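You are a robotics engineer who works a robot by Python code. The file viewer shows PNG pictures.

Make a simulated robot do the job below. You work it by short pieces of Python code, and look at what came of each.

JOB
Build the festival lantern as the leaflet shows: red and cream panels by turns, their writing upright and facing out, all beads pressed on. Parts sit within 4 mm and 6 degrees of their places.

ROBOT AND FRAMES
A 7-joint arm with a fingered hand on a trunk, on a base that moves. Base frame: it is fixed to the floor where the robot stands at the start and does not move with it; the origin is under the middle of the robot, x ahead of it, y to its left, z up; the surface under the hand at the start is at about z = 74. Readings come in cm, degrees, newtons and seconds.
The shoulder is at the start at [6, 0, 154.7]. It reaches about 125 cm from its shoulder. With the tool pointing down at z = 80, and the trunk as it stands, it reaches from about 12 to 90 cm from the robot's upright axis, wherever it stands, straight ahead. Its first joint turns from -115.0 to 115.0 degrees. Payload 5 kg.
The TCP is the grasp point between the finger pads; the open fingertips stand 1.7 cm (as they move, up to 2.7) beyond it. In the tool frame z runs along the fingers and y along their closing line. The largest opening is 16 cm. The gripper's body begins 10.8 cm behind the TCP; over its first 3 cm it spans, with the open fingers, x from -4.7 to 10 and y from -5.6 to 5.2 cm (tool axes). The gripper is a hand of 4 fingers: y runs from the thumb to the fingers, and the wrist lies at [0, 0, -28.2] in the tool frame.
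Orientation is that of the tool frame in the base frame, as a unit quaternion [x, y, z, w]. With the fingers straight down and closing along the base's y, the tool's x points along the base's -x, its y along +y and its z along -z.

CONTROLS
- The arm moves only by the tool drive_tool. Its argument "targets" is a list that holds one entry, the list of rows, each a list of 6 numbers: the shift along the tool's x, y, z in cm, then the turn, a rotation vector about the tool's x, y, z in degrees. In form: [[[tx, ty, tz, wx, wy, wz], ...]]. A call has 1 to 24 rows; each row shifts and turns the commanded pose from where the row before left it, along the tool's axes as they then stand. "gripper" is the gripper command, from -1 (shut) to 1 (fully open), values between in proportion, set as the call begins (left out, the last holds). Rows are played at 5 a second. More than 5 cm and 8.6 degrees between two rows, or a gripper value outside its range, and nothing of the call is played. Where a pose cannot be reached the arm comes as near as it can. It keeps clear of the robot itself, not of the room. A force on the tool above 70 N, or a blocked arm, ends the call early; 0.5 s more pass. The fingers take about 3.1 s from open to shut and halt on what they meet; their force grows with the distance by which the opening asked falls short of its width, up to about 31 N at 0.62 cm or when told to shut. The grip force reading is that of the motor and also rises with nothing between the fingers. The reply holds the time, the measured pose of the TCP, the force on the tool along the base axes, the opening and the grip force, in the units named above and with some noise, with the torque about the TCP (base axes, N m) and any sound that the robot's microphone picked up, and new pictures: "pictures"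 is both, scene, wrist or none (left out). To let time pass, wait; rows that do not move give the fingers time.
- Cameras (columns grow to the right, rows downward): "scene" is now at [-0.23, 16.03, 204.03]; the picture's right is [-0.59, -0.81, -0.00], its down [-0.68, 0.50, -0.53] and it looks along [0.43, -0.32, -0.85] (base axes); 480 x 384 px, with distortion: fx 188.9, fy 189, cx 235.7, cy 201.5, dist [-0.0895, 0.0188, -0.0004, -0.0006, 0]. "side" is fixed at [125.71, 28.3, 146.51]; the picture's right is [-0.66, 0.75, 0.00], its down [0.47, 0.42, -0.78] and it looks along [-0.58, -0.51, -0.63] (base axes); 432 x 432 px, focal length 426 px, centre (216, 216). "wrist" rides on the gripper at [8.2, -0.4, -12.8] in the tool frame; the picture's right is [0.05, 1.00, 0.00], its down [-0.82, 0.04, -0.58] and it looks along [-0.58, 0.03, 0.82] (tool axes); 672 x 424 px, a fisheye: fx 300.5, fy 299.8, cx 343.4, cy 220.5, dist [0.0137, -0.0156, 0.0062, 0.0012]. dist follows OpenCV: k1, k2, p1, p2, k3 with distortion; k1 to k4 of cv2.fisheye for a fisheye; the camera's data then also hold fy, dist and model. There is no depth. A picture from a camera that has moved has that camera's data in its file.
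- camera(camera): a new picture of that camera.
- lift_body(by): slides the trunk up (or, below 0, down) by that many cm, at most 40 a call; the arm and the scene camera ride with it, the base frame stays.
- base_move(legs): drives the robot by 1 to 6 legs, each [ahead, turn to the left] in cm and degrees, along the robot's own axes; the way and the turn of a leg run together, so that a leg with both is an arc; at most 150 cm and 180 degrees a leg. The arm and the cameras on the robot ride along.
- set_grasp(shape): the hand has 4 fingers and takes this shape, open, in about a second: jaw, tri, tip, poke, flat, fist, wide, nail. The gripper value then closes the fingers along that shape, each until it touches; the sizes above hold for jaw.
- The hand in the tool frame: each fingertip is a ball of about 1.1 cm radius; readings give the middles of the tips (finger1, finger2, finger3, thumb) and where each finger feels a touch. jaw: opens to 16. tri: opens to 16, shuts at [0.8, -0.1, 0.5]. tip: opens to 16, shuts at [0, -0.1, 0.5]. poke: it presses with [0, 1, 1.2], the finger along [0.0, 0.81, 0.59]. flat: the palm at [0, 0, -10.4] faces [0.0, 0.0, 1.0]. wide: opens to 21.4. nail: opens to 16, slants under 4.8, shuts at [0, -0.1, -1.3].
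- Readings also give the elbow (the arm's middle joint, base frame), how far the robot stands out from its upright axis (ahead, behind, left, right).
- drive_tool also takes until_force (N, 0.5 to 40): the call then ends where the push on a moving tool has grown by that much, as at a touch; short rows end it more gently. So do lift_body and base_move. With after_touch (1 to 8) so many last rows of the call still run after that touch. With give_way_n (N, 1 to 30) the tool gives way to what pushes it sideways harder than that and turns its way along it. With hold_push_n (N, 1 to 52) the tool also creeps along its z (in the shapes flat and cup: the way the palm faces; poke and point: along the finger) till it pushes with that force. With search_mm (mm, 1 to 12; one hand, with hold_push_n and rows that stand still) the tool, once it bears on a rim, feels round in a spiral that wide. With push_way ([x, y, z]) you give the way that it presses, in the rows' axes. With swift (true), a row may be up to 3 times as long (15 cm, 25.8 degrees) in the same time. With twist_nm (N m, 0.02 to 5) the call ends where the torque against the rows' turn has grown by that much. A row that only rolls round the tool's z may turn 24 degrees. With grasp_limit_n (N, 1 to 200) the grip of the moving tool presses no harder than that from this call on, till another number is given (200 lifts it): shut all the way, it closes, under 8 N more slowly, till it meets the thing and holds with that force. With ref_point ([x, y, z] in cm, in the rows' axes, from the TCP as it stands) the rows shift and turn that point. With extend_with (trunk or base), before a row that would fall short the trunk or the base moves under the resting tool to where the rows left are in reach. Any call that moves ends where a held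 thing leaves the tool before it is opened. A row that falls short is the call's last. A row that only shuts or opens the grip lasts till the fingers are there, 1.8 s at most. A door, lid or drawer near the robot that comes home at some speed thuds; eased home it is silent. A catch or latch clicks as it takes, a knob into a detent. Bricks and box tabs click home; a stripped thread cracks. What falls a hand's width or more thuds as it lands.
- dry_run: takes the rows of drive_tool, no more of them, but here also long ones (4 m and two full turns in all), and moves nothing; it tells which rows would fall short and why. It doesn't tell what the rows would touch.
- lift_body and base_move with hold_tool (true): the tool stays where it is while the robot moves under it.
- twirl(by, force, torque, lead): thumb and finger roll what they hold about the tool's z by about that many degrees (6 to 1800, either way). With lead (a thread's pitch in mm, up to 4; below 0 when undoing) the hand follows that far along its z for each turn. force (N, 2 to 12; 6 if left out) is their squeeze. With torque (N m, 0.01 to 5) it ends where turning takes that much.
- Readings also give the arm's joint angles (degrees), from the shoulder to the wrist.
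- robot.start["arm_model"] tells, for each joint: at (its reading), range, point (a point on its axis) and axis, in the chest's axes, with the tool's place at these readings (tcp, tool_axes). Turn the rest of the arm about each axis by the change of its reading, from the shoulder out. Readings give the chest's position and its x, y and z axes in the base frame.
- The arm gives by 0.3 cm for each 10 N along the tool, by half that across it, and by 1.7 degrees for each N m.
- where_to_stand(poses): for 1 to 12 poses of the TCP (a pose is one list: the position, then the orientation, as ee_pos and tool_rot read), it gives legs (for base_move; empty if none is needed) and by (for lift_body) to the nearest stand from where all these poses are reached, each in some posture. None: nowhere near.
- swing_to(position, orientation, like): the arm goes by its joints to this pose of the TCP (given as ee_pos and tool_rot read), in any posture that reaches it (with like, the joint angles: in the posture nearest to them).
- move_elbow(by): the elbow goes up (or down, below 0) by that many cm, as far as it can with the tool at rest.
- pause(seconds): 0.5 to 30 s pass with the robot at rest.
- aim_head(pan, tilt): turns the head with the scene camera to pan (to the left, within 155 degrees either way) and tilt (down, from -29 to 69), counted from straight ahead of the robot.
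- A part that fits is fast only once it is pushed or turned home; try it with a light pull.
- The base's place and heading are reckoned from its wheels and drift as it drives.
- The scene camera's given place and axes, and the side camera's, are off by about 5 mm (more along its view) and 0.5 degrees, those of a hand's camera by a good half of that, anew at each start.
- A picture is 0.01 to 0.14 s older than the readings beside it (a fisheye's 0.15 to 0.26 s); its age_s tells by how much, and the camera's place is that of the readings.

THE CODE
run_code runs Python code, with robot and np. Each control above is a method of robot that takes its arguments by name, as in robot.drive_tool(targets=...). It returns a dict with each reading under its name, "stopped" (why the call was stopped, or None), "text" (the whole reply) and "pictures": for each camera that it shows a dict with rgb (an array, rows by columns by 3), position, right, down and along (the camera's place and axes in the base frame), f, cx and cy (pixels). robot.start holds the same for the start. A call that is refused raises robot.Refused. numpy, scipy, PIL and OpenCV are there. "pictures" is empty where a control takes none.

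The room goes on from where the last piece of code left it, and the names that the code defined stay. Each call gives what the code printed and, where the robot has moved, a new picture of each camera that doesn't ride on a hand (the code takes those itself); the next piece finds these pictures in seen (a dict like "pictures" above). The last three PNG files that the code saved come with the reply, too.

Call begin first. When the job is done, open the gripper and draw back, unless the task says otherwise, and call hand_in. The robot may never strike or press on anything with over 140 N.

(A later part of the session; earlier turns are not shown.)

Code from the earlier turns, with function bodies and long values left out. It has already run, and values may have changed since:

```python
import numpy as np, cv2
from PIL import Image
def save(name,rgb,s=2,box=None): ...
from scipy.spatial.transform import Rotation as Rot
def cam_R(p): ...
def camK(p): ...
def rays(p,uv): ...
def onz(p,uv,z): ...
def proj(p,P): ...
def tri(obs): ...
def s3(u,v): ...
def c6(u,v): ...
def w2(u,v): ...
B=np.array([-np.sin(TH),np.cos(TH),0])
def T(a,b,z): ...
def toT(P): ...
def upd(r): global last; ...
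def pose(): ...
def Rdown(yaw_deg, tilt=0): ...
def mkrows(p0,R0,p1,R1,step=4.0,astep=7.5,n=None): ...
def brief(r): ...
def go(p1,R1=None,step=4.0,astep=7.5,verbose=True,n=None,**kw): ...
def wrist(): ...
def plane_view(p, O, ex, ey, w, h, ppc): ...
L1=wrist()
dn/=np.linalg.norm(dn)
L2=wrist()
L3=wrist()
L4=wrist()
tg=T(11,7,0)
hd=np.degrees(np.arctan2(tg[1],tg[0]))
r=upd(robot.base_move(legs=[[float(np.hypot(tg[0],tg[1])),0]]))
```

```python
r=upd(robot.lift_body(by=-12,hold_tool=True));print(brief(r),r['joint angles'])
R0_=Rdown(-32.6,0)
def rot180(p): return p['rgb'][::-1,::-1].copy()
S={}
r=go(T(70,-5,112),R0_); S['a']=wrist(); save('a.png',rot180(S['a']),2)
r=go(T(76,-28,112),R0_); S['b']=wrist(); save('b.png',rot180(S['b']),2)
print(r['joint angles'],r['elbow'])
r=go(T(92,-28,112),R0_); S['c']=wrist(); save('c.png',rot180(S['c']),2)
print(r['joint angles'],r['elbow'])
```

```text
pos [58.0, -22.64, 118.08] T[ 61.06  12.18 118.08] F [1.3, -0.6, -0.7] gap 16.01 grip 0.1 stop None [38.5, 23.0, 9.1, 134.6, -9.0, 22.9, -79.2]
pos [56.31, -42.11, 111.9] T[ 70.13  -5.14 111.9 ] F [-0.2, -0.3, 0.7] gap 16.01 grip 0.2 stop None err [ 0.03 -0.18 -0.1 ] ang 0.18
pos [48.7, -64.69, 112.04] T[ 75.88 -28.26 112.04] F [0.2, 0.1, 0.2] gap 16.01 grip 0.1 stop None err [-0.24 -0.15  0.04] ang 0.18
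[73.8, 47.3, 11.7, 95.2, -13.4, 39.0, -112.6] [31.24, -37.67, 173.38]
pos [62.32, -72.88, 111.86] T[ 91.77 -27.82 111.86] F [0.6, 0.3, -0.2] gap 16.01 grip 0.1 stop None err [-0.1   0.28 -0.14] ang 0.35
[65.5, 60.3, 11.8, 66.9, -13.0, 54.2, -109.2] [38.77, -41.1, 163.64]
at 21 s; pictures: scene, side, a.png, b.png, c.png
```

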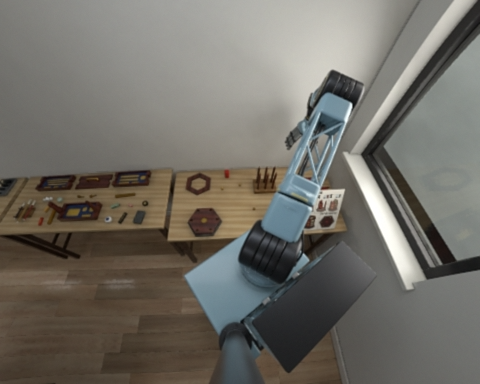

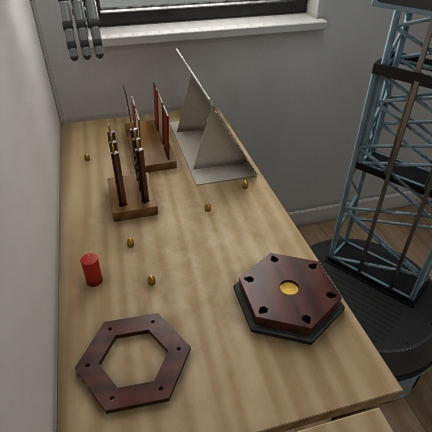

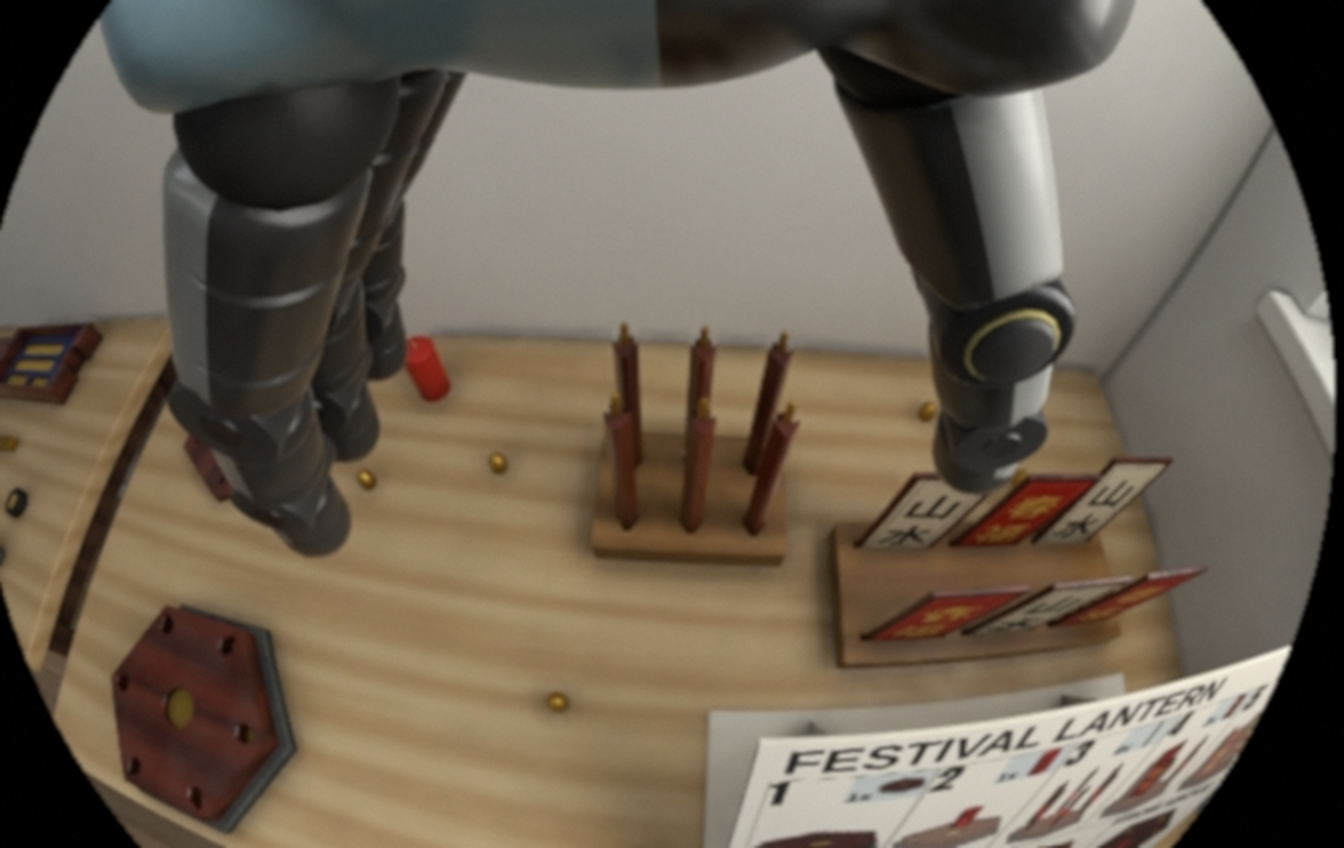

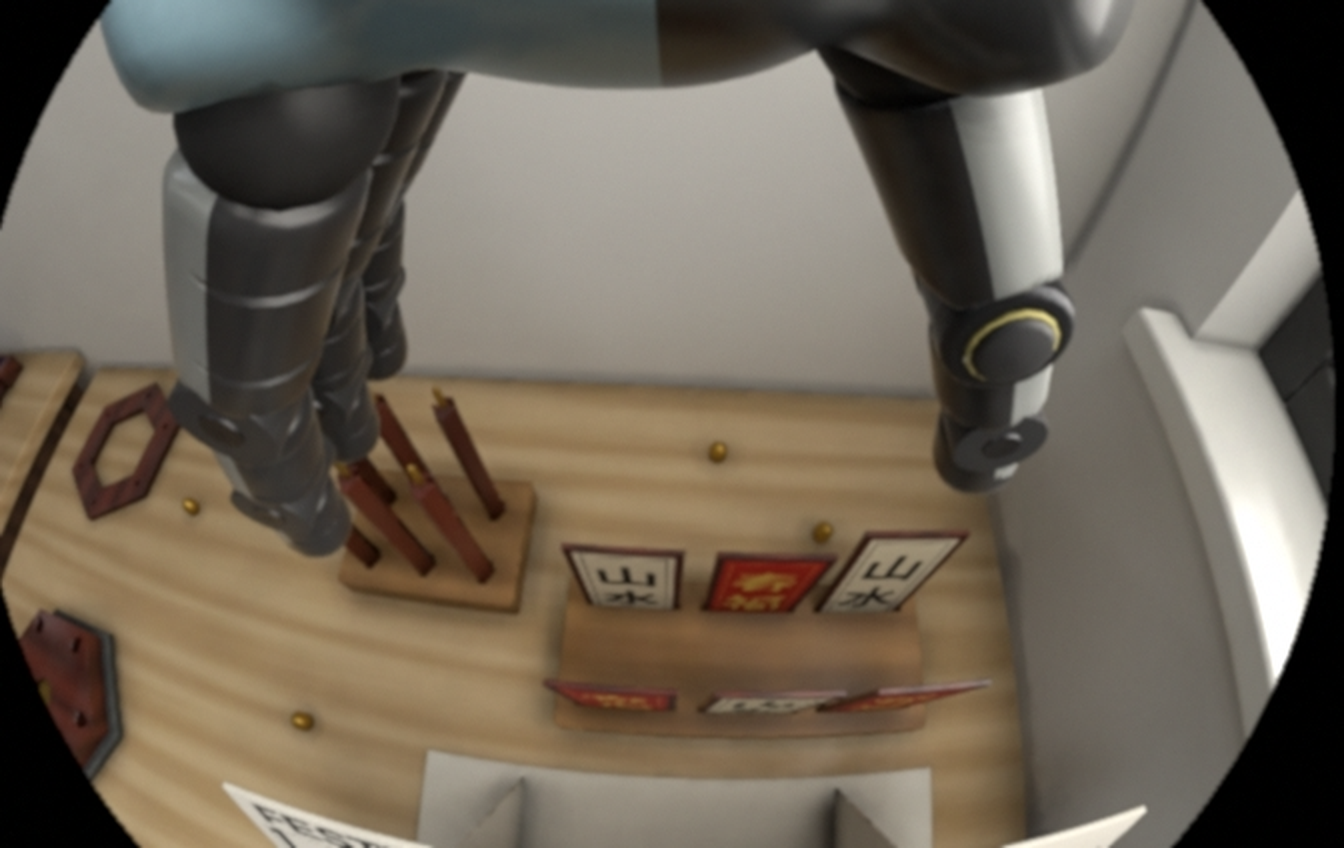

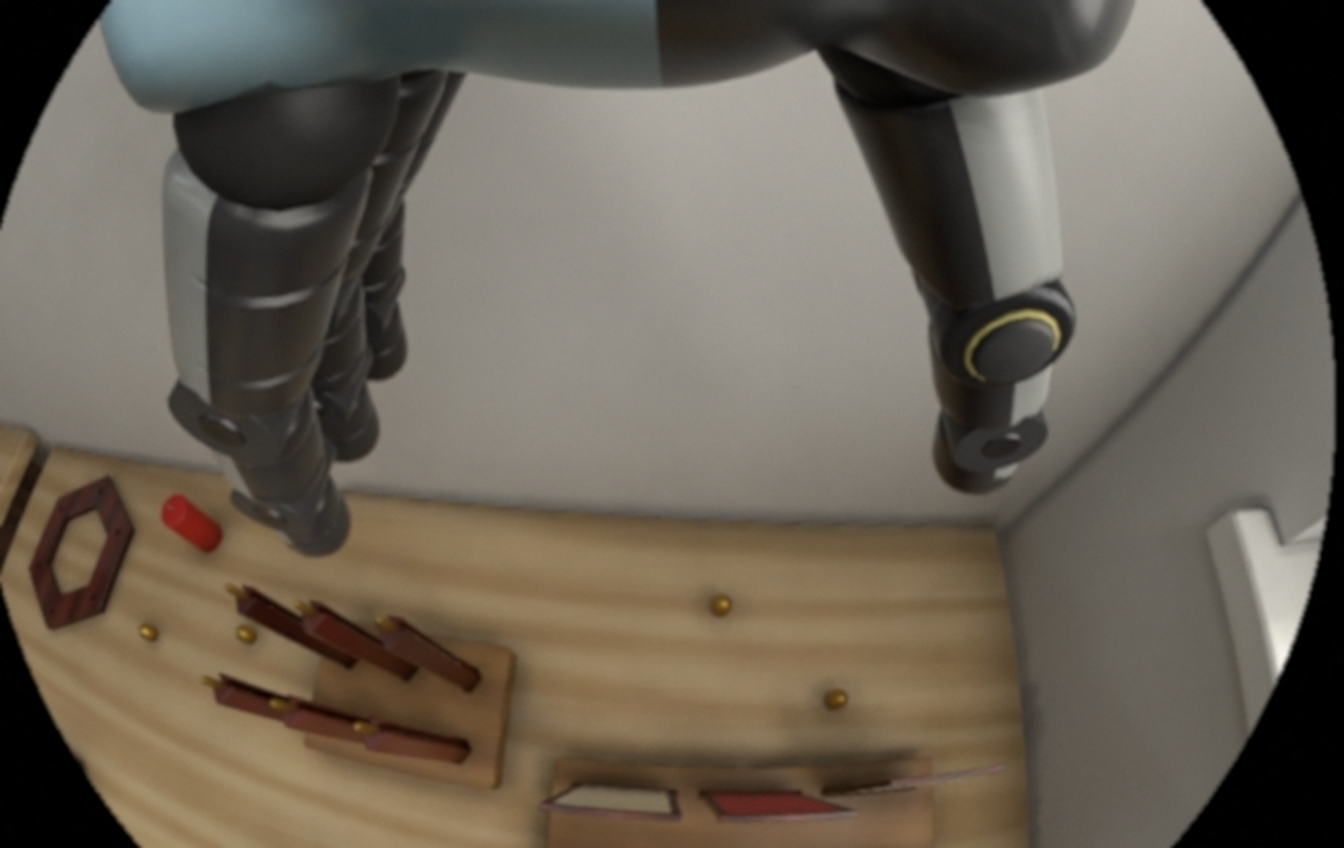

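```python
for i in range(5):
    r=upd(robot.pause(seconds=0.5)); p=robot.camera(camera='wrist')['pictures']['wrist']
    R=Rot.from_quat(r['tool_rot'])
    np.set_printoptions(precision=4)
    print(r['ee_pos'],r['tool_rot'],r['joint angles'],p['position'],p['along'],p['right'],R.inv().apply(p['position']-r['ee_pos']))
np.set_printoptions(precision=2)
print(r['text'])
```

```text
[62.28, -72.83, 111.87] [0.28, 0.96, -0.001, -0.002] [65.6, 60.1, 11.8, 67.3, -13.0, 53.8, -109.2] [ 55.23 -68.92 124.57] [ 0.4987 -0.2857 -0.8182] [ 0.494   0.8695 -0.0026] [  8.0882  -0.5317 -12.672 ]
[62.3, -72.85, 111.85] [0.28, 0.96, -0.001, -0.002] [65.6, 60.1, 11.8, 67.3, -13.0, 53.8, -109.2] [ 55.24 -68.93 124.54] [ 0.4987 -0.2856 -0.8183] [ 0.494   0.8695 -0.0024] [  8.102   -0.5286 -12.6619]
[62.29, -72.85, 111.85] [0.28, 0.96, -0.001, -0.002] [65.6, 60.1, 11.8, 67.3, -13.0, 53.8, -109.2] [ 55.23 -68.94 124.54] [ 0.4987 -0.2856 -0.8183] [ 0.494   0.8694 -0.0024] [  8.0966  -0.5371 -12.6619]
[62.29, -72.85, 111.85] [0.28, 0.96, -0.001, -0.002] [65.6, 60.1, 11.8, 67.3, -13.0, 53.8, -109.2] [ 55.23 -68.93 124.55] [ 0.4987 -0.2856 -0.8183] [ 0.494   0.8694 -0.0024] [  8.102   -0.5287 -12.6719]
[62.29, -72.85, 111.85] [0.28, 0.96, -0.001, -0.002] [65.6, 60.1, 11.8, 67.3, -13.0, 53.8, -109.2] [ 55.23 -68.93 124.55] [ 0.4987 -0.2856 -0.8183] [ 0.494   0.8695 -0.0024] [  8.102   -0.5287 -12.6719]
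t: 23.1
ee_pos: [62.29, -72.85, 111.85]
tool_rot: [0.28, 0.96, -0.001, -0.002]
wrist_force: [-0.9, 0.5, -0.2]
mean force: [0.07, -0.19, -0.13]
wrist_torque: [-0.01, -0.01, 0.0]
finger_gap: 16.01
grip_force: 0.1
shape: jaw
fingertips: [[3.05, 8.96, 0.62], [-0.01, 8.98, 0.6], [-3.01, 9.01, 0.63], [0.07, -9.19, 0.43]]
joint angles: [65.6, 60.1, 11.8, 67.3, -13.0, 53.8, -109.2]
elbow: [38.71, -40.89, 163.66]
trunk travel left (down, up): [-78.1, 20.9]
robot x, y, heading: [13.36, 0.3, 0.2]
stands out: [58.1, 31.0, 35.0, 82.8]
chest position: [13.1, 0.02, 142.71]
chest axes: [[1.0, 0.0014, -0.0001], [-0.0014, 1.0, 0.0003], [0.0001, -0.0003, 1.0]]
head pan, tilt: [-36.3, 57.7]
at 23 s; pictures: scene, side
```

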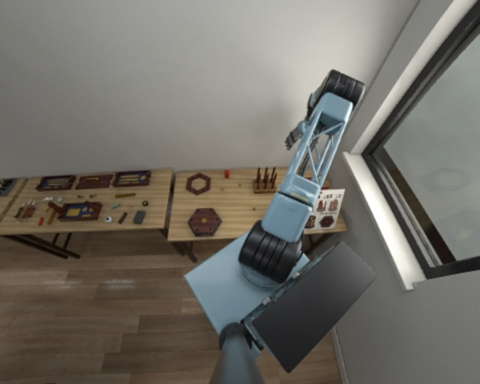

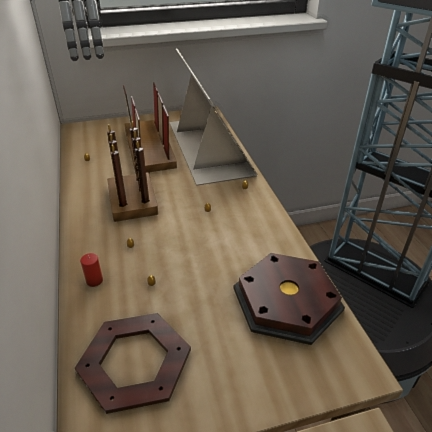

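```python
PICS=[]
def snap(name=None,s=2):
    r=upd(robot.pause(seconds=0.5)); p=dict(robot.camera(camera='wrist')['pictures']['wrist'])
    p['ee']=np.array(r['ee_pos']);p['q']=np.array(r['tool_rot']);p['tips']=np.array(r['fingertips']);p['gap']=r['finger_gap']
    PICS.append(p)
    if name: save(name,rot180(p),s)
    return p
r=go(T(80,0,112),R0_)
r=go(T(62,38,100),Rdown(-32.6,-15))
for i in range(4): r=go(T(62,38,100),Rdown(-32.6,-15))
print(r['joint angles'])
p=snap('a.png')
r=go(T(88,43,98),Rdown(-32.6,-15))
for i in range(3): r=go(T(88,43,98),Rdown(-32.6,-15))
print(r['joint angles'])
p=snap('b.png')
```

```text
pos [67.68, -43.11, 112.33] T[ 80.24   0.15 112.33] F [0.3, 0.5, -0.6] gap 16.01 grip 0.1 stop None err [ 0.28 -0.01  0.33] ang 0.35
pos [73.08, -1.39, 99.86] T[62.32 38.2  99.86] F [-0.1, 0.1, 1.2] gap 16.01 grip 0.1 stop None err [ 0.37  0.   -0.14] ang 0.36
pos [72.68, -1.37, 100.05] T[ 61.97  38.   100.05] F [-1.0, -0.1, 0.5] gap 16.01 grip 0.2 stop None err [-0.03  0.02  0.05] ang 0.57
pos [72.7, -1.37, 100.03] T[ 61.98  38.01 100.03] F [-0.2, 0.5, -0.2] gap 16.01 grip 0.1 stop None err [-0.01  0.02  0.03] ang 0.22
pos [72.81, -1.54, 99.92] T[62.17 37.93 99.92] F [0.2, 0.6, -0.3] gap 16.01 grip 0.0 stop None err [ 0.1  -0.15 -0.08] ang 0.22
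pos [72.63, -1.38, 99.97] T[61.93 37.97 99.97] F [1.1, 0.1, -0.6] gap 16.01 grip 0.3 stop None err [-0.08  0.01 -0.03] ang 0.41
[14.5, 52.8, 11.4, 110.6, -5.1, 30.8, -59.4]
pos [97.11, -11.14, 98.23] T[87.81 42.94 98.23] F [-0.4, 0.5, -0.7] gap 16.01 grip 0.1 stop None err [-0.19  0.05  0.23] ang 0.46
pos [97.49, -11.21, 97.74] T[88.17 43.08 97.74] F [-0.4, 0.2, -0.8] gap 16.01 grip 0.1 stop None err [ 0.19 -0.02 -0.26] ang 0.26
pos [97.28, -11.36, 98.12] T[88.07 42.84 98.12] F [-1.6, 0.0, -0.2] gap 16.01 grip 0.2 stop None err [-0.02 -0.17  0.12] ang 0.47
pos [97.3, -11.0, 97.96] T[87.9  43.16 97.96] F [0.3, -1.2, -0.6] gap 16.01 grip 0.0 stop None err [-0.    0.19 -0.04] ang 0.47
[15.8, 73.4, 11.5, 59.6, -6.2, 61.9, -64.6]
at 36 s; pictures: scene, side, a.png, b.png
```

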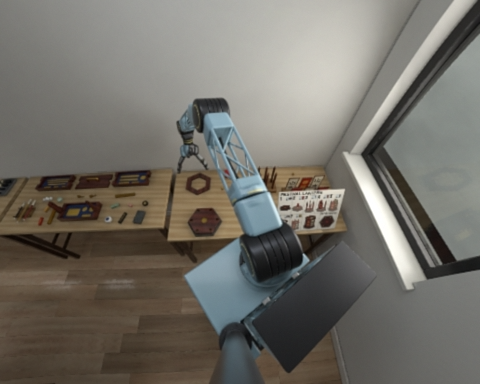

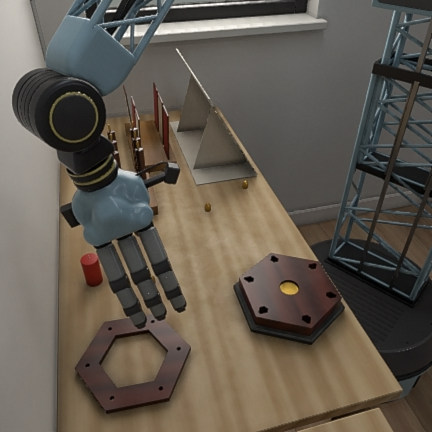

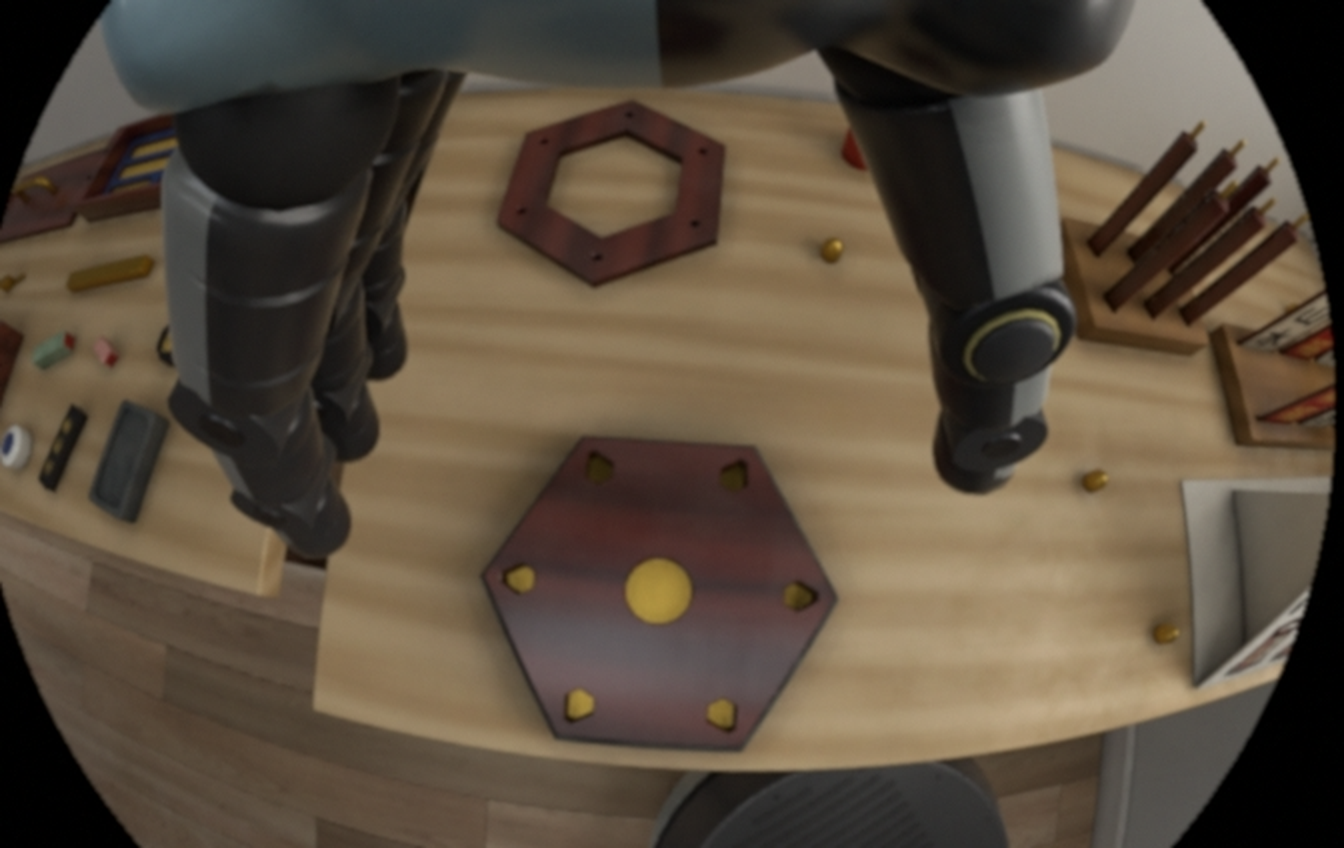

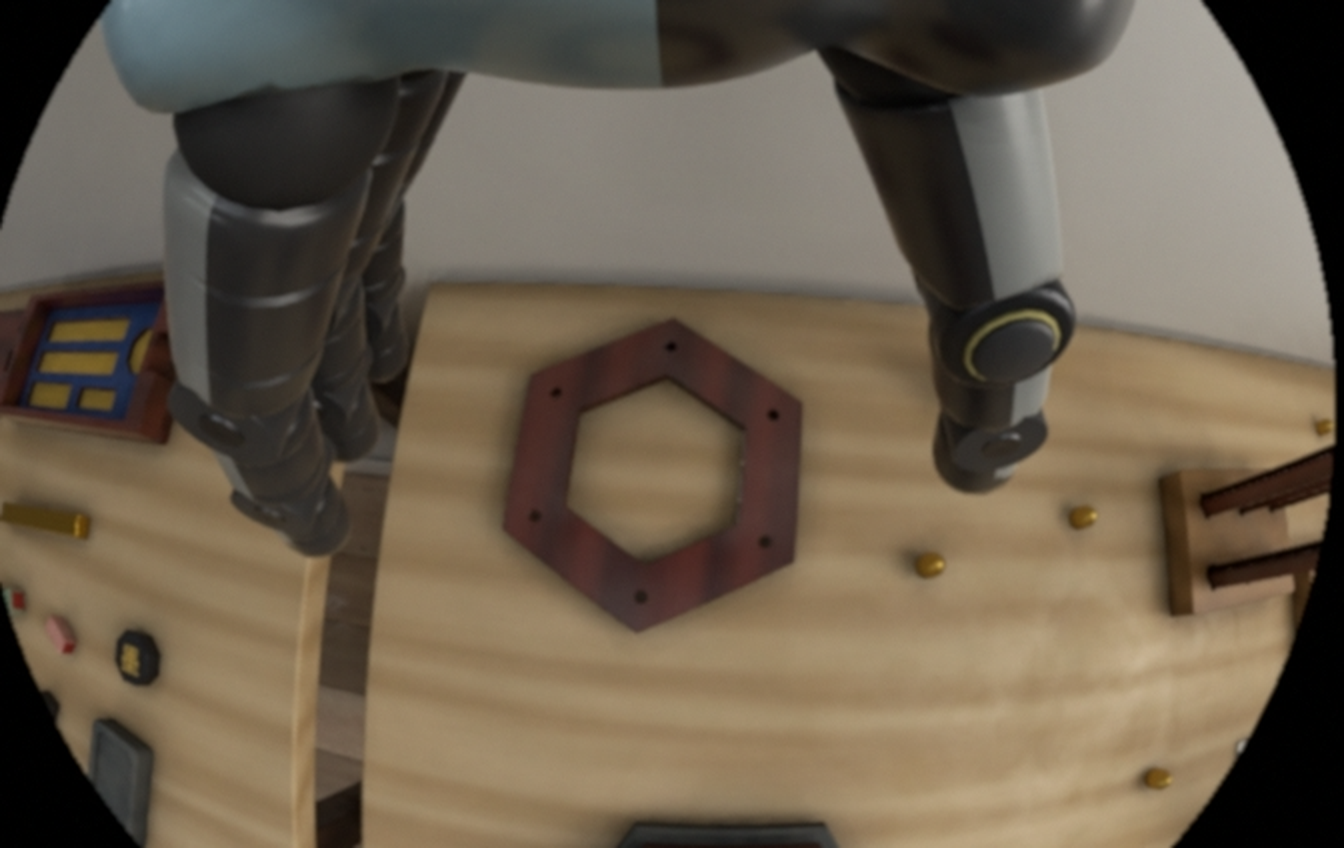

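```python
def show(r,ref):
    p,R=np.array(r['ee_pos']),Rot.from_quat(r['tool_rot'])
    print(ref[1].inv().apply(p-ref[0]),np.degrees((ref[1].inv()*R).as_rotvec()),r['joint angles'],r['t'])
ref=pose()
print('zero')
for i in range(4):
    r=upd(robot.drive_tool(targets=[[[0,0,0,0,0,0]]]));show(r,ref)
print('x')
for i in range(6):
    r=upd(robot.drive_tool(targets=[[[0.05,0,0,0,0,0]]]));show(r,ref)
print('pause')
r=upd(robot.pause(seconds=1));show(r,ref)
print('y')
for i in range(6):
    r=upd(robot.drive_tool(targets=[[[0,0.05,0,0,0,0]]]));show(r,ref)
print('z')
for i in range(6):
    r=upd(robot.drive_tool(targets=[[[0,0,-0.5,0,0,0]]]));show(r,ref)
r=upd(robot.pause(seconds=1));show(r,ref)
```

```text
zero
[-0.01  0.01 -0.  ] [0. 0. 0.] [15.8, 73.4, 11.5, 59.6, -6.1, 61.9, -64.6] 35.9
[-0.01  0.01 -0.  ] [0. 0. 0.] [15.8, 73.4, 11.5, 59.6, -6.1, 61.9, -64.6] 36.2
[-0.01  0.01 -0.  ] [0. 0. 0.] [15.8, 73.4, 11.5, 59.6, -6.1, 61.9, -64.6] 36.5
[-0.01  0.01 -0.  ] [0. 0. 0.] [15.8, 73.4, 11.5, 59.6, -6.1, 61.9, -64.6] 36.8
x
[-0.01  0.01 -0.  ] [0. 0. 0.] [15.8, 73.4, 11.5, 59.6, -6.1, 61.9, -64.6] 37.1
[ 0.12 -0.13 -0.11] [0. 0. 0.] [15.8, 73.2, 11.5, 60.1, -6.2, 61.7, -64.6] 37.6
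[ 0.1  -0.12 -0.09] [0. 0. 0.] [15.8, 73.2, 11.5, 60.0, -6.1, 61.7, -64.6] 37.8
[ 0.18 -0.1  -0.04] [0. 0. 0.] [15.8, 73.1, 11.5, 60.3, -6.1, 61.6, -64.6] 38.2
[ 0.16 -0.1  -0.07] [0. 0. 0.] [15.8, 73.1, 11.5, 60.2, -6.1, 61.6, -64.6] 38.5
[ 0.13 -0.01 -0.08] [0. 0. 0.] [15.8, 73.1, 11.5, 60.4, -6.1, 61.5, -64.5] 38.9
pause
[ 0.12 -0.   -0.09] [0. 0. 0.] [15.8, 73.1, 11.5, 60.4, -6.1, 61.5, -64.5] 39.9
y
[ 0.12 -0.   -0.09] [0. 0. 0.] [15.8, 73.1, 11.5, 60.4, -6.1, 61.5, -64.5] 40.2
[ 0.24  0.05 -0.05] [0. 0. 0.] [15.7, 73.1, 11.5, 60.2, -6.1, 61.6, -64.5] 40.8
[ 0.25  0.03 -0.05] [0. 0. 0.] [15.7, 73.1, 11.5, 60.3, -6.1, 61.6, -64.5] 41.0
[ 0.35  0.21 -0.04] [0. 0. 0.] [15.7, 73.0, 11.5, 60.4, -6.1, 61.5, -64.4] 41.6
[ 0.32  0.19 -0.04] [0. 0. 0.] [15.7, 73.0, 11.5, 60.4, -6.1, 61.5, -64.4] 41.8
[ 0.32  0.19 -0.03] [0. 0. 0.] [15.7, 73.1, 11.5, 60.4, -6.1, 61.5, -64.4] 42.3
z
[ 0.32  0.23 -0.62] [0. 0. 0.] [15.6, 72.9, 11.6, 60.1, -6.1, 62.0, -64.4] 42.9
[ 0.3   0.08 -0.9 ] [0. 0. 0.] [15.8, 72.5, 11.6, 60.2, -6.1, 62.2, -64.5] 43.5
[ 0.4   0.13 -1.36] [0. 0. 0.] [15.7, 72.3, 11.6, 60.1, -6.1, 62.6, -64.4] 44.1
[ 0.25  0.31 -2.04] [0. 0. 0.] [15.7, 72.0, 11.6, 59.9, -6.0, 63.0, -64.4] 44.7
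[ 0.34  0.3  -2.42] [0. 0. 0.] [15.8, 71.8, 11.7, 59.8, -6.0, 63.4, -64.4] 45.3
[ 0.22  0.24 -2.93] [0. 0. 0.] [15.9, 71.4, 11.7, 59.8, -6.0, 63.7, -64.5] 45.9
[ 0.22  0.23 -2.94] [0. 0. 0.] [15.9, 71.4, 11.7, 59.8, -6.0, 63.8, -64.5] 46.9
at 47 s; pictures: scene, side
```

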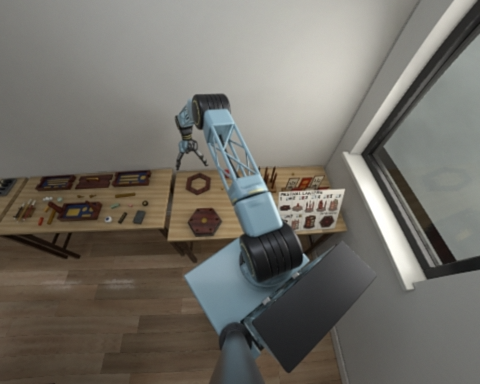

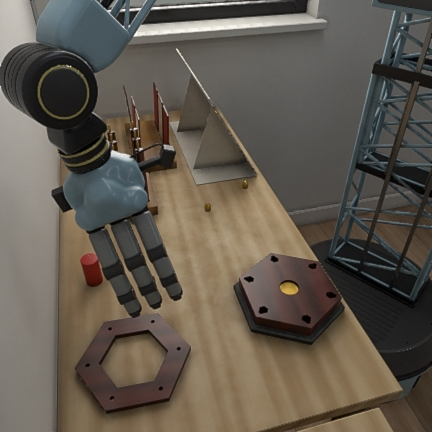

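```python
class C: pass
cmd=C()
def cmd_reset():
    cmd.p,cmd.R=pose(); cmd.Pp=0.09**2; cmd.Pr=0.25**2
cmd_reset()
def drive(rows,**kw):
    r=upd(robot.drive_tool(targets=[[[float(x) for x in w] for w in rows]],**kw))
    p0=cmd.p.copy(); rot=0
    for w in rows:
        cmd.p=cmd.p+cmd.R.apply(w[:3]); cmd.R=cmd.R*Rot.from_rotvec(np.radians(w[3:])); rot+=np.linalg.norm(w[3:])
    pm,Rm=pose(); d=np.linalg.norm(cmd.p-p0)
    e=pm-cmd.p; er=(cmd.R.inv()*Rm).as_rotvec()
    special=r['stopped'] or any(k in kw for k in('hold_push_n','give_way_n','search_mm'))
    if special or np.linalg.norm(e)>0.45+0.006*d:
        cmd.p=pm; cmd.Pp=0.1**2
    elif d>0.09:
        cmd.Pp+=(d*np.radians(np.sqrt(cmd.Pr)))**2+0.005**2
        k=cmd.Pp/(cmd.Pp+0.08**2); cmd.p=cmd.p+k*e; cmd.Pp*=1-k
    if np.degrees(np.linalg.norm(er))>1.2:
        cmd.R=Rm; cmd.Pr=0.25**2
    elif rot>0.3:
        cmd.Pr+=0.03**2; k=cmd.Pr/(cmd.Pr+0.22**2); cmd.R=cmd.R*Rot.from_rotvec(k*er); cmd.Pr*=1-k
    return r
def go(p1,R1=None,step=4.0,astep=7.5,verbose=True,n=None,still=0,**kw):
    if R1 is None: R1=cmd.R
    p1=np.array(p1,float)
    rows=mkrows(cmd.p,cmd.R,p1,R1,step,astep,n)+[[0]*6]*still
    for i in range(0,len(rows),24):
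        r=drive(rows[i:i+24],**kw)
        if r['stopped']: break
    if verbose or r['stopped']:
        pp,RR=pose()
        print(f"T{toT(pp)} F{r['wrist_force']} gap {r['finger_gap']} grip {r['grip_force']} errT{toT(pp-p1)} ang {np.degrees((RR.inv()*R1).magnitude()):.2f}",'STOP '+str(r['stopped']) if r['stopped'] else '')
    return r
def RT(yaw,tilt=0): return Rdown(-32.6+yaw,tilt)
CAL=[]
for a,b,z,yaw,tilt in [(88,43,92,0,-15),(83,43,87,0,0),(72,43,90,0,15),(84,52,88,-45,0),(86,54,92,-85,0),(86,44,96,-85,-20),(84,36,88,45,0),(86,30,92,85,0),(86,42,96,85,-20),(86,38,100,130,-5),(80,36,100,40,-20),(84,50,104,-20,-25)]:
    r=go(T(a,b,z),RT(yaw,tilt))
    print(r['joint angles'])
    if r['stopped']: break
    CAL.append(snap())
def sheet(ims,cols,name):
    h,w=ims[0].shape[:2]; rows=(len(ims)+cols-1)//cols
    o=np.zeros((rows*h,cols*w,3),np.uint8)
    for i,m in enumerate(ims): o[i//cols*h:i//cols*h+h,i%cols*w:i%cols*w+w]=m
    Image.fromarray(o).save(name)
sheet([rot180(p) for p in CAL],3,'a.png')
```

```text
T[88.07 43.02 92.01] F[-0.2, 0.8, 0.3] gap 16.01 grip 0.1 errT[0.07 0.02 0.01] ang 0.24 
[15.4, 79.2, 11.1, 55.5, -6.6, 60.1, -65.0]
T[83.03 43.   87.06] F[0.0, -0.4, 0.0] gap 16.01 grip 0.0 errT[ 0.03 -0.    0.06] ang 0.48 
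[9.9, 72.3, 5.1, 79.7, -10.4, 28.2, -56.8]
T[72.01 42.77 89.93] F[1.0, 0.4, -0.1] gap 16.01 grip 0.0 errT[ 0.01 -0.23 -0.07] ang 0.42 
[-10.6, 63.2, -11.1, 107.9, -8.0, -2.8, -42.5]
T[83.99 52.08 88.09] F[0.3, 0.3, -0.3] gap 16.01 grip 0.1 errT[-0.01  0.08  0.09] ang 0.34 
[-3.4, 75.7, -7.9, 68.7, 13.0, 36.9, -21.2]
T[85.99 54.07 92.23] F[0.4, 0.0, -0.8] gap 16.01 grip 0.1 errT[-0.01  0.07  0.23] ang 0.35 
[-8.2, 74.7, -16.4, 66.1, 24.0, 42.0, 13.4]
T[86.01 44.29 96.22] F[0.0, -1.1, -0.5] gap 16.01 grip 0.0 errT[0.01 0.29 0.22] ang 0.38 
[10.1, 65.3, -5.4, 83.3, 45.6, 34.7, -23.6]
T[83.91 36.   87.88] F[-0.2, 0.0, -0.2] gap 16.01 grip 0.1 errT[-0.09  0.   -0.12] ang 0.49 
[13.9, 70.1, 2.8, 83.8, -5.6, 26.2, -110.6]
T[85.91 29.92 91.94] F[-0.2, 0.2, -0.1] gap 16.01 grip 0.1 errT[-0.09 -0.08 -0.06] ang 0.19 
[24.5, 66.4, 10.8, 86.7, -20.8, 28.6, -143.9]
T[85.94 42.09 95.93] F[-0.2, 0.0, 0.1] gap 16.01 grip 0.1 errT[-0.06  0.09 -0.07] ang 0.44 
[3.5, 71.2, 2.2, 68.0, -22.7, 55.2, -129.2]
T[ 85.98  38.   100.05] F[0.3, 0.4, 0.3] gap 16.01 grip 0.1 errT[-0.02  0.    0.05] ang 0.34 
[22.8, 61.9, 20.3, 86.6, -38.7, 37.7, -168.7]
T[80.04 36.05 99.94] F[-0.5, 0.1, -0.8] gap 16.01 grip 0.0 errT[ 0.04  0.05 -0.06] ang 0.30 
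[13.0, 64.5, 7.0, 78.6, -13.9, 57.5, -96.2]
T[ 83.93  49.99 103.98] F[-0.1, 0.2, -1.1] gap 16.01 grip 0.1 errT[-0.07 -0.01 -0.02] ang 0.17 
[11.9, 70.5, 7.1, 59.2, 11.4, 69.1, -51.5]
at 75 s; pictures: scene, side
```

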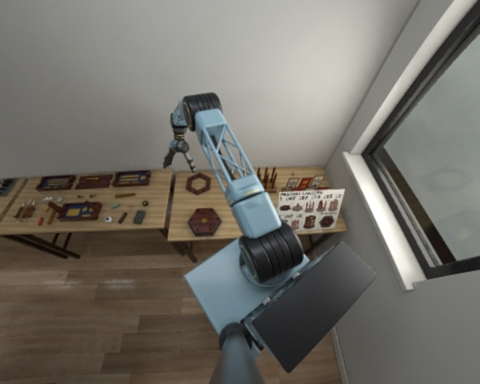

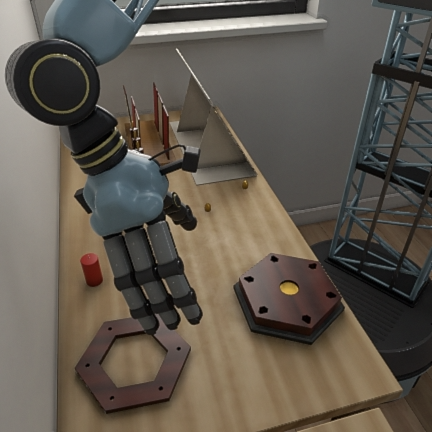

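View /workdir/runs/start0/a.png

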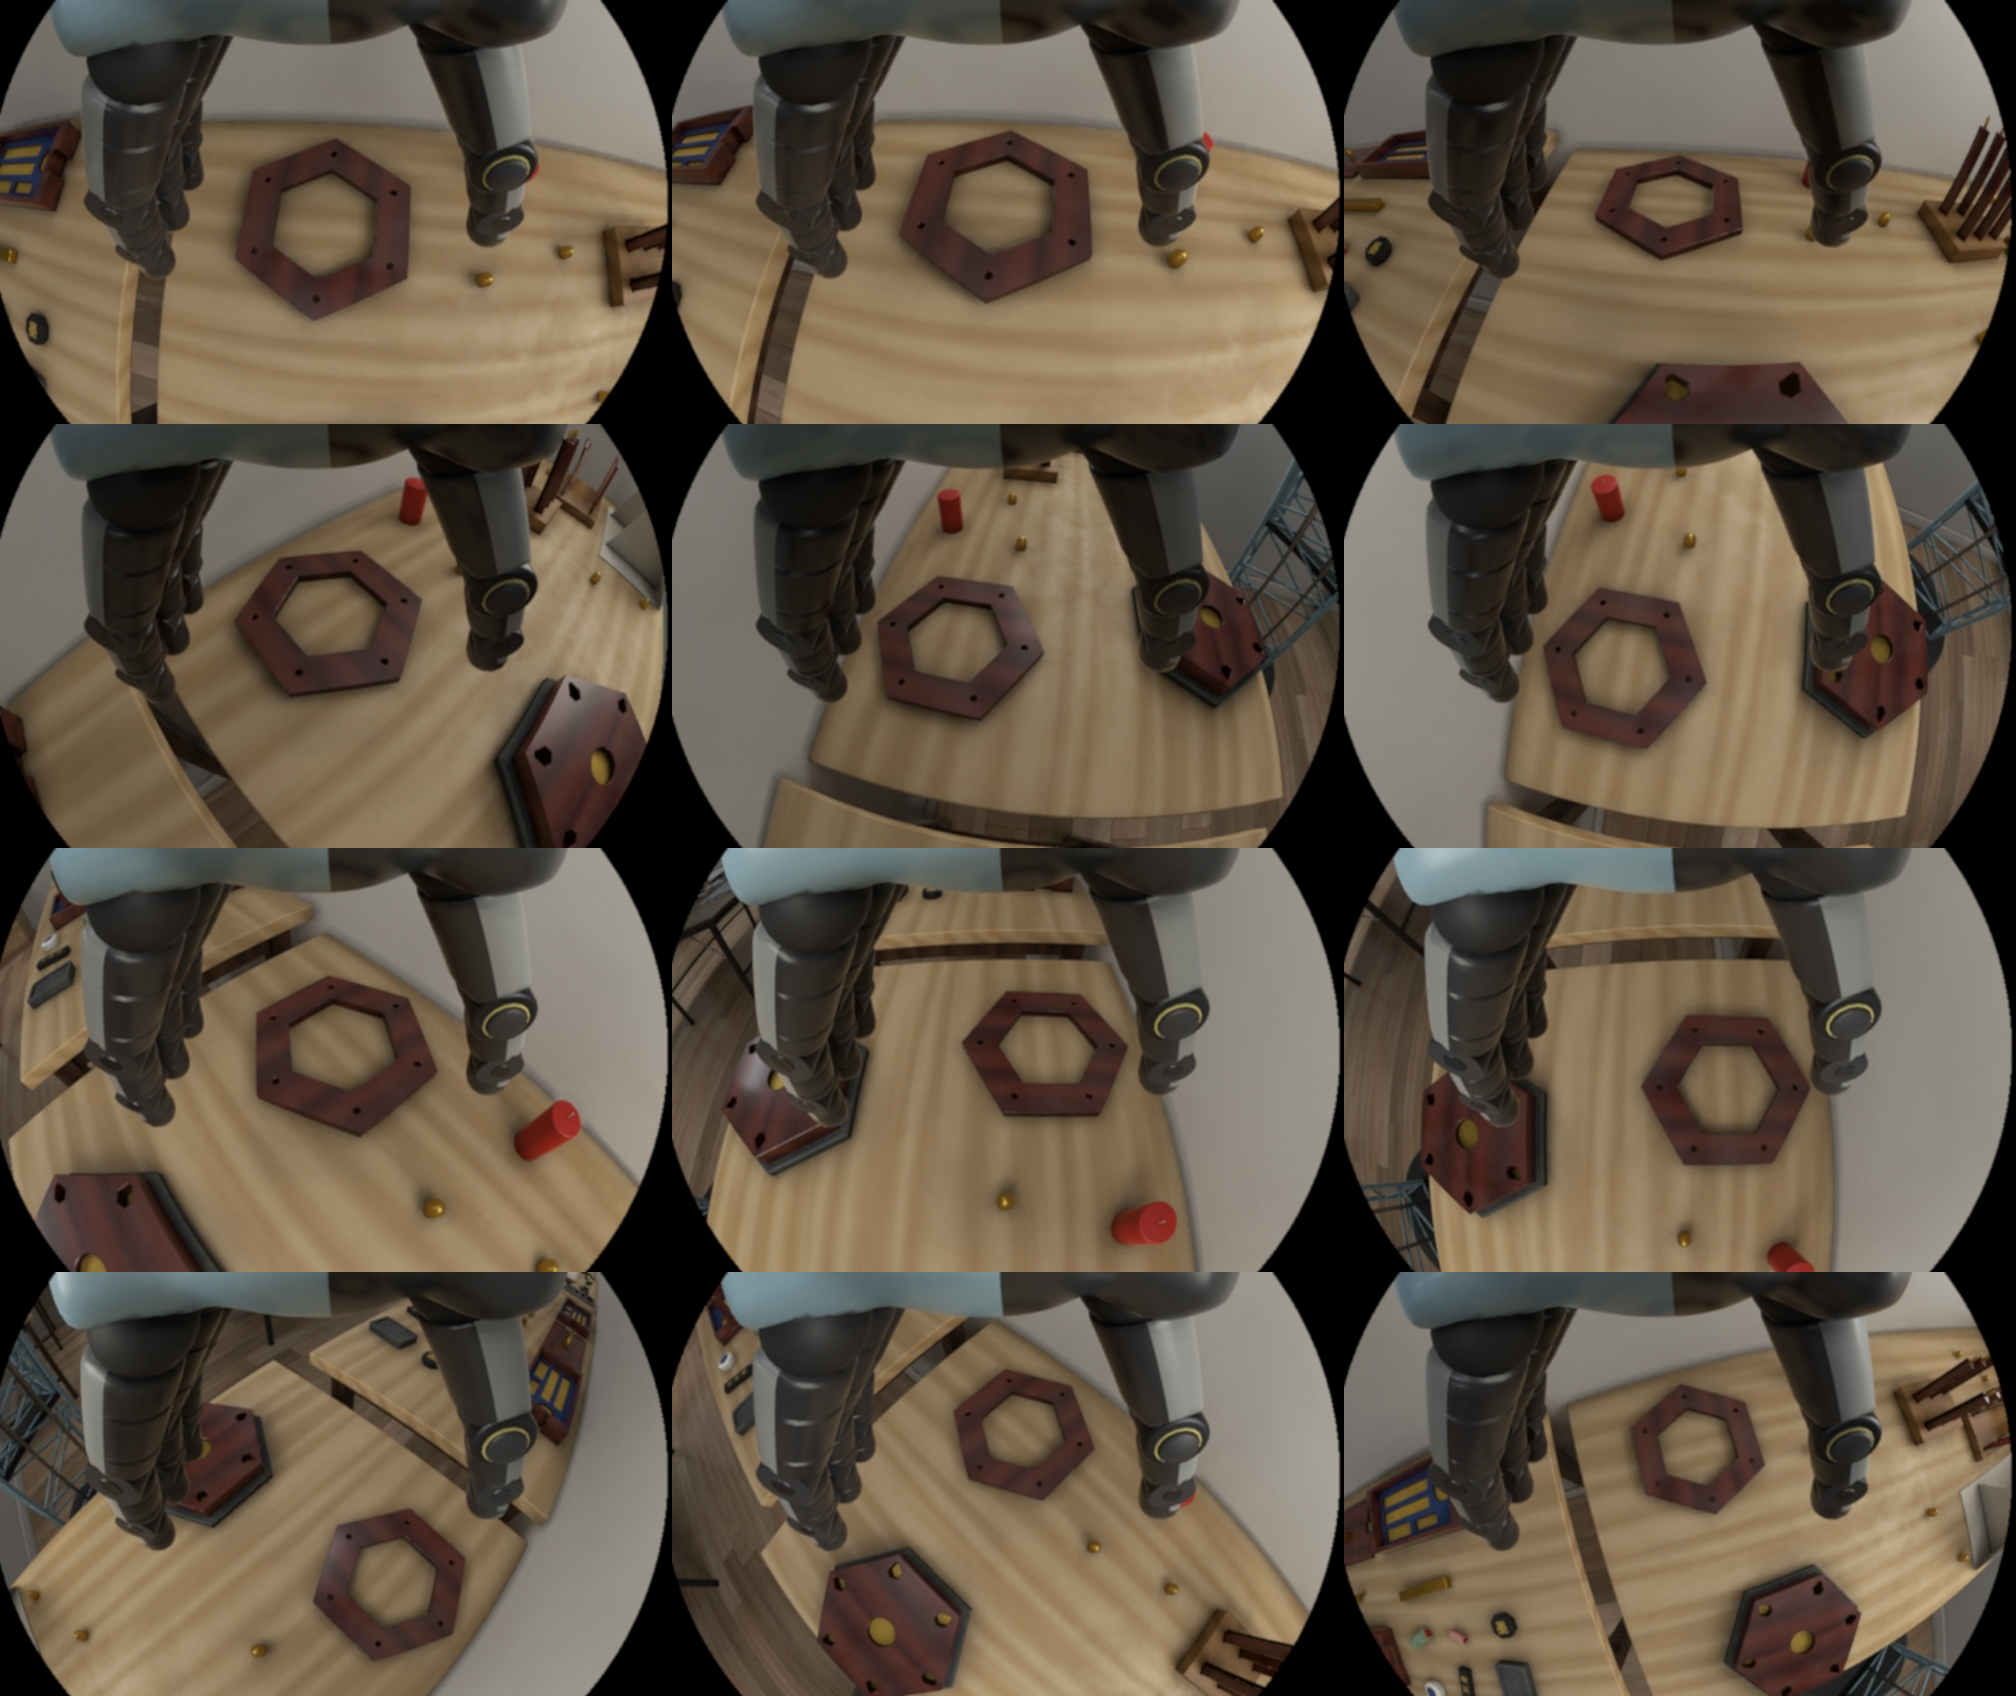

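```python
from scipy.optimize import least_squares
from scipy import ndimage as ndi
def r2(U,V,s=2): return (671-((U+.5)/s-.5),423-((V+.5)/s-.5))
H0=onz(PICS[1],[r2(*x) for x in [(672,346),(773,414),(765,541),(641,597),(535,516),(556,392)]],75.0)
print(toT(H0))
def darkblob(p,uv,rad=7,ch=0):
    g=p['rgb'][...,ch].astype(float); u,v=np.round(uv).astype(int)
    if u<15 or v<15 or u>655 or v>408: return None
    d=ndi.gaussian_filter(g,1.3)-ndi.median_filter(g,13) if False else None
    sub=g[v-14:v+15,u-14:u+15]; dd=ndi.gaussian_filter(sub,1.2)-ndi.median_filter(sub,13)
    w=dd[14-rad:15+rad,14-rad:15+rad]; j,i=np.unravel_index(np.argmin(w),w.shape); j+=14-rad;i+=14-rad
    yy,xx=np.mgrid[:29,:29]; m=(xx-i)**2+(yy-j)**2<=5.5**2
    f=lambda q:(q[3]+q[5]*(xx[m]-i)+q[6]*(yy[m]-j)-q[2]*np.exp(-((xx[m]-q[0])**2+(yy[m]-q[1])**2)/2/q[4]**2)-sub[m])
    s=least_squares(f,[i,j,30,np.median(sub[m])+10,2,0,0]).x
    return np.array([u-14+s[0],v-14+s[1]]),s[2]
obs=[]
for k,p in enumerate(CAL):
    for j,uv in enumerate(proj(p,H0)):
        b=darkblob(p,uv,6)
        if b is not None and b[1]>12: obs.append((k,j,b[0]))
print(len(obs))
def corr(p,x):
    q=dict(p); Rc=cam_R(p); q['position']=np.array(p['position'])+Rc@x[:3]
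    Rn=Rc@Rot.from_rotvec(np.radians(x[3:6])).as_matrix(); q['right'],q['down'],q['along']=Rn.T
    return q
def res(x):
    Q=[corr(p,x[:6]) for p in CAL]; H=x[6:].reshape(-1,3)
    return np.concatenate([proj(Q[k],H[j])[0]-uv for k,j,uv in obs])
x0=np.r_[np.zeros(6),H0.ravel()]
s=least_squares(res,x0,loss='soft_l1',f_scale=0.4)
print(np.std(res(x0)),np.std(s.fun),np.median(abs(s.fun)));np.set_printoptions(precision=3)
print(s.x[:6]);H=s.x[6:].reshape(-1,3);print(toT(H));print(toT(H.mean(0)),np.linalg.norm(H-H.mean(0),axis=1))
print(np.sqrt(np.diag(np.linalg.inv(s.jac.T@s.jac)))[:9]*np.std(s.fun))
for k in range(len(CAL)):
    e=np.array([s.fun[2*i:2*i+2] for i,o in enumerate(obs) if o[0]==k]);print(k,len(e),e.mean(0),e.std(0))
# relation of camera data and ee reading
M=[];y=[]
for p in CAL:
    R=Rot.from_quat(p['q']).as_matrix(); M.append(np.c_[R,np.eye(3)]); y.append(p['position']-p['ee'])
    print(R.T@y[-1],np.degrees(Rot.from_matrix(R.T@cam_R(p)).as_rotvec()))
sol=np.linalg.lstsq(np.vstack(M),np.concatenate(y),rcond=None)[0];print(sol,np.std(np.vstack(M)@sol-np.concatenate(y)))
```

```text
[[101.43  42.87  75.  ]
 [ 96.75  35.97  75.  ]
 [ 88.28  36.52  75.  ]
 [ 84.52  44.1   75.  ]
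 [ 89.21  51.11  75.  ]
 [ 97.7   50.55  75.  ]]
72
1.3209132584317156 0.5905124579618225 0.2762631834606566
[-0.185  0.147 -0.941  0.155 -0.119  0.676]
[[101.63   42.573  75.173]
 [ 96.728  35.474  75.204]
 [ 88.108  36.172  75.262]
 [ 84.375  43.94   75.222]
 [ 89.3    51.028  75.264]
 [ 97.905  50.333  75.245]]
[93.008 43.253 75.229] [8.649 8.623 8.612 8.66  8.614 8.608]
[0.106 0.132 0.152 0.16  0.156 0.175 0.071 0.068 0.119]
0 6 [-1.094  0.15 ] [0.196 0.109]
1 6 [-0.226  0.431] [0.944 0.616]
2 6 [ 0.185 -0.515] [0.174 0.283]
3 6 [-0.011 -0.447] [0.263 0.198]
4 6 [0.026 0.544] [0.102 0.213]
5 6 [-0.384 -1.01 ] [0.168 0.179]
6 6 [0.449 0.223] [1.224 0.423]
7 6 [-0.173  0.484] [0.259 0.255]
8 6 [ 0.032 -0.154] [0.114 0.166]
9 6 [ 0.421 -0.329] [0.298 0.258]
10 6 [-0.206  0.016] [0.14  0.173]
11 6 [0.266 0.485] [0.069 0.289]
[  8.044  -0.562 -12.74 ] [-28.338 -26.517  84.027]
[  7.97   -0.369 -12.706] [-28.034 -26.717  84.13 ]
[  8.081  -0.41  -12.931] [-28.228 -26.909  83.959]
[  8.025  -0.251 -12.787] [-28.138 -26.744  83.955]
[  8.095  -0.4   -12.578] [-28.076 -26.777  84.104]
[  7.938  -0.206 -12.84 ] [-28.104 -26.933  84.057]
[  8.13   -0.642 -12.853] [-28.052 -26.793  84.123]
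[  8.357  -0.516 -12.786] [-28.147 -26.726  84.04 ]
[  8.182  -0.528 -12.901] [-28.069 -26.583  84.127]
[  8.21   -0.488 -12.719] [-28.034 -26.881  83.927]
[  8.138  -0.475 -12.73 ] [-28.082 -26.618  84.028]
[  7.967  -0.381 -12.776] [-28.057 -26.694  83.927]
[  8.166  -0.388 -12.938   0.059  -0.129  -0.17 ] 0.08090502021870569
at 75 s; pictures: none, as the robot has not moved
```

```python
XC=s.x[:6].copy()
r=go(T(85,43,86),RT(0,-5))
REP=[]
for i in range(10):
    if i<5: drive([[0,0,-1,0,0,0]]); drive([[0,0,1,0,0,0]])
    else:
        d=np.random.randn(3);d[2]=-abs(d[2]); w=np.random.randn(3)*2
        Rb=cmd.R; pb=cmd.p.copy()
        rw=Rot.from_rotvec(np.radians(w))
        drive([list(d)+list(w)]); drive([list(rw.inv().apply(-d))+list(-w)])
    REP.append(snap())
ref=REP[0]
def pnp(p):
    q=corr(p,XC); uv=[darkblob(q,u,5)[0] for u in proj(q,H)]
    return np.array(uv),proj(q,H)
U0,P0=pnp(ref)
for p in REP:
    U,P=pnp(p)
    # same with ee-derived camera
    Re=Rot.from_quat(p['q']);R0=Rot.from_quat(ref['q']); dR=(Re*R0.inv()).as_matrix()
    q=corr(ref,XC); q['position']=p['ee']+dR@(q['position']-ref['ee'])
    for k in('right','down','along'): q[k]=dR@q[k]
    print('img',np.median(U-U0,0),'camdata',(P-P0).mean(0),'ee',(proj(q,H)-P0).mean(0),'dee',toT(p['ee']-ref['ee']),'dcam',toT(p['position']-ref['position']),np.degrees((R0.inv()*Re).as_rotvec()))
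```

```text
T[85.163 42.938 85.77 ] F[-0.2, 1.0, -1.1] gap 16.01 grip 0.1 errT[ 0.163 -0.062 -0.23 ] ang 0.26 
img [0. 0.] camdata [0. 0.] ee [0. 0.] dee [0. 0. 0.] dcam [0. 0. 0.] [0. 0. 0.]
img [-0.192 -0.472] camdata [-0.418  0.454] ee [-0.636 -0.412] dee [0.007 0.064 0.07 ] dcam [-0.163  0.014  0.09 ] [0. 0. 0.]
img [-0.12  -0.344] camdata [0.295 0.287] ee [-0.219 -1.252] dee [0.011 0.019 0.24 ] dcam [-0.131 -0.036  0.13 ] [0. 0. 0.]
img [-0.056 -1.167] camdata [ 0.128 -0.224] ee [-0.408 -1.17 ] dee [0.045 0.041 0.16 ] dcam [-0.084 -0.018  0.15 ] [0. 0. 0.]
img [-0.535  0.556] camdata [-1.465  1.684] ee [-0.633  0.792] dee [-0.132  0.058  0.07 ] dcam [-0.277  0.155  0.01 ] [0. 0. 0.]
img [-1.208  0.623] camdata [-2.126  1.639] ee [-2.665 -0.256] dee [0.005 0.252 0.1  ] dcam [-0.213  0.184  0.13 ] [-0.078  0.142 -0.004]
img [-0.157 -0.709] camdata [ 0.64  -0.248] ee [-1.251 -1.098] dee [-0.059  0.093  0.29 ] dcam [ 0.013 -0.039  0.02 ] [-0.142 -0.078 -0.006]
img [ 0.648 -0.454] camdata [1.022 0.031] ee [-0.573 -2.141] dee [0.051 0.032 0.37 ] dcam [-0.013 -0.091  0.03 ] [-0.11   0.032 -0.005]
img [ 0.116 -0.983] camdata [-0.489  0.95 ] ee [-0.02  -1.592] dee [-0.051 -0.032  0.37 ] dcam [-0.268  0.066  0.14 ] [-0.026 -0.113 -0.143]
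img [-0.491 -0.088] camdata [-1.504  1.33 ] ee [-2.238  0.633] dee [-0.124  0.194  0.04 ] dcam [-0.162  0.086  0.04 ] [-0.142 -0.078 -0.006]
at 95 s; pictures: scene, side
```

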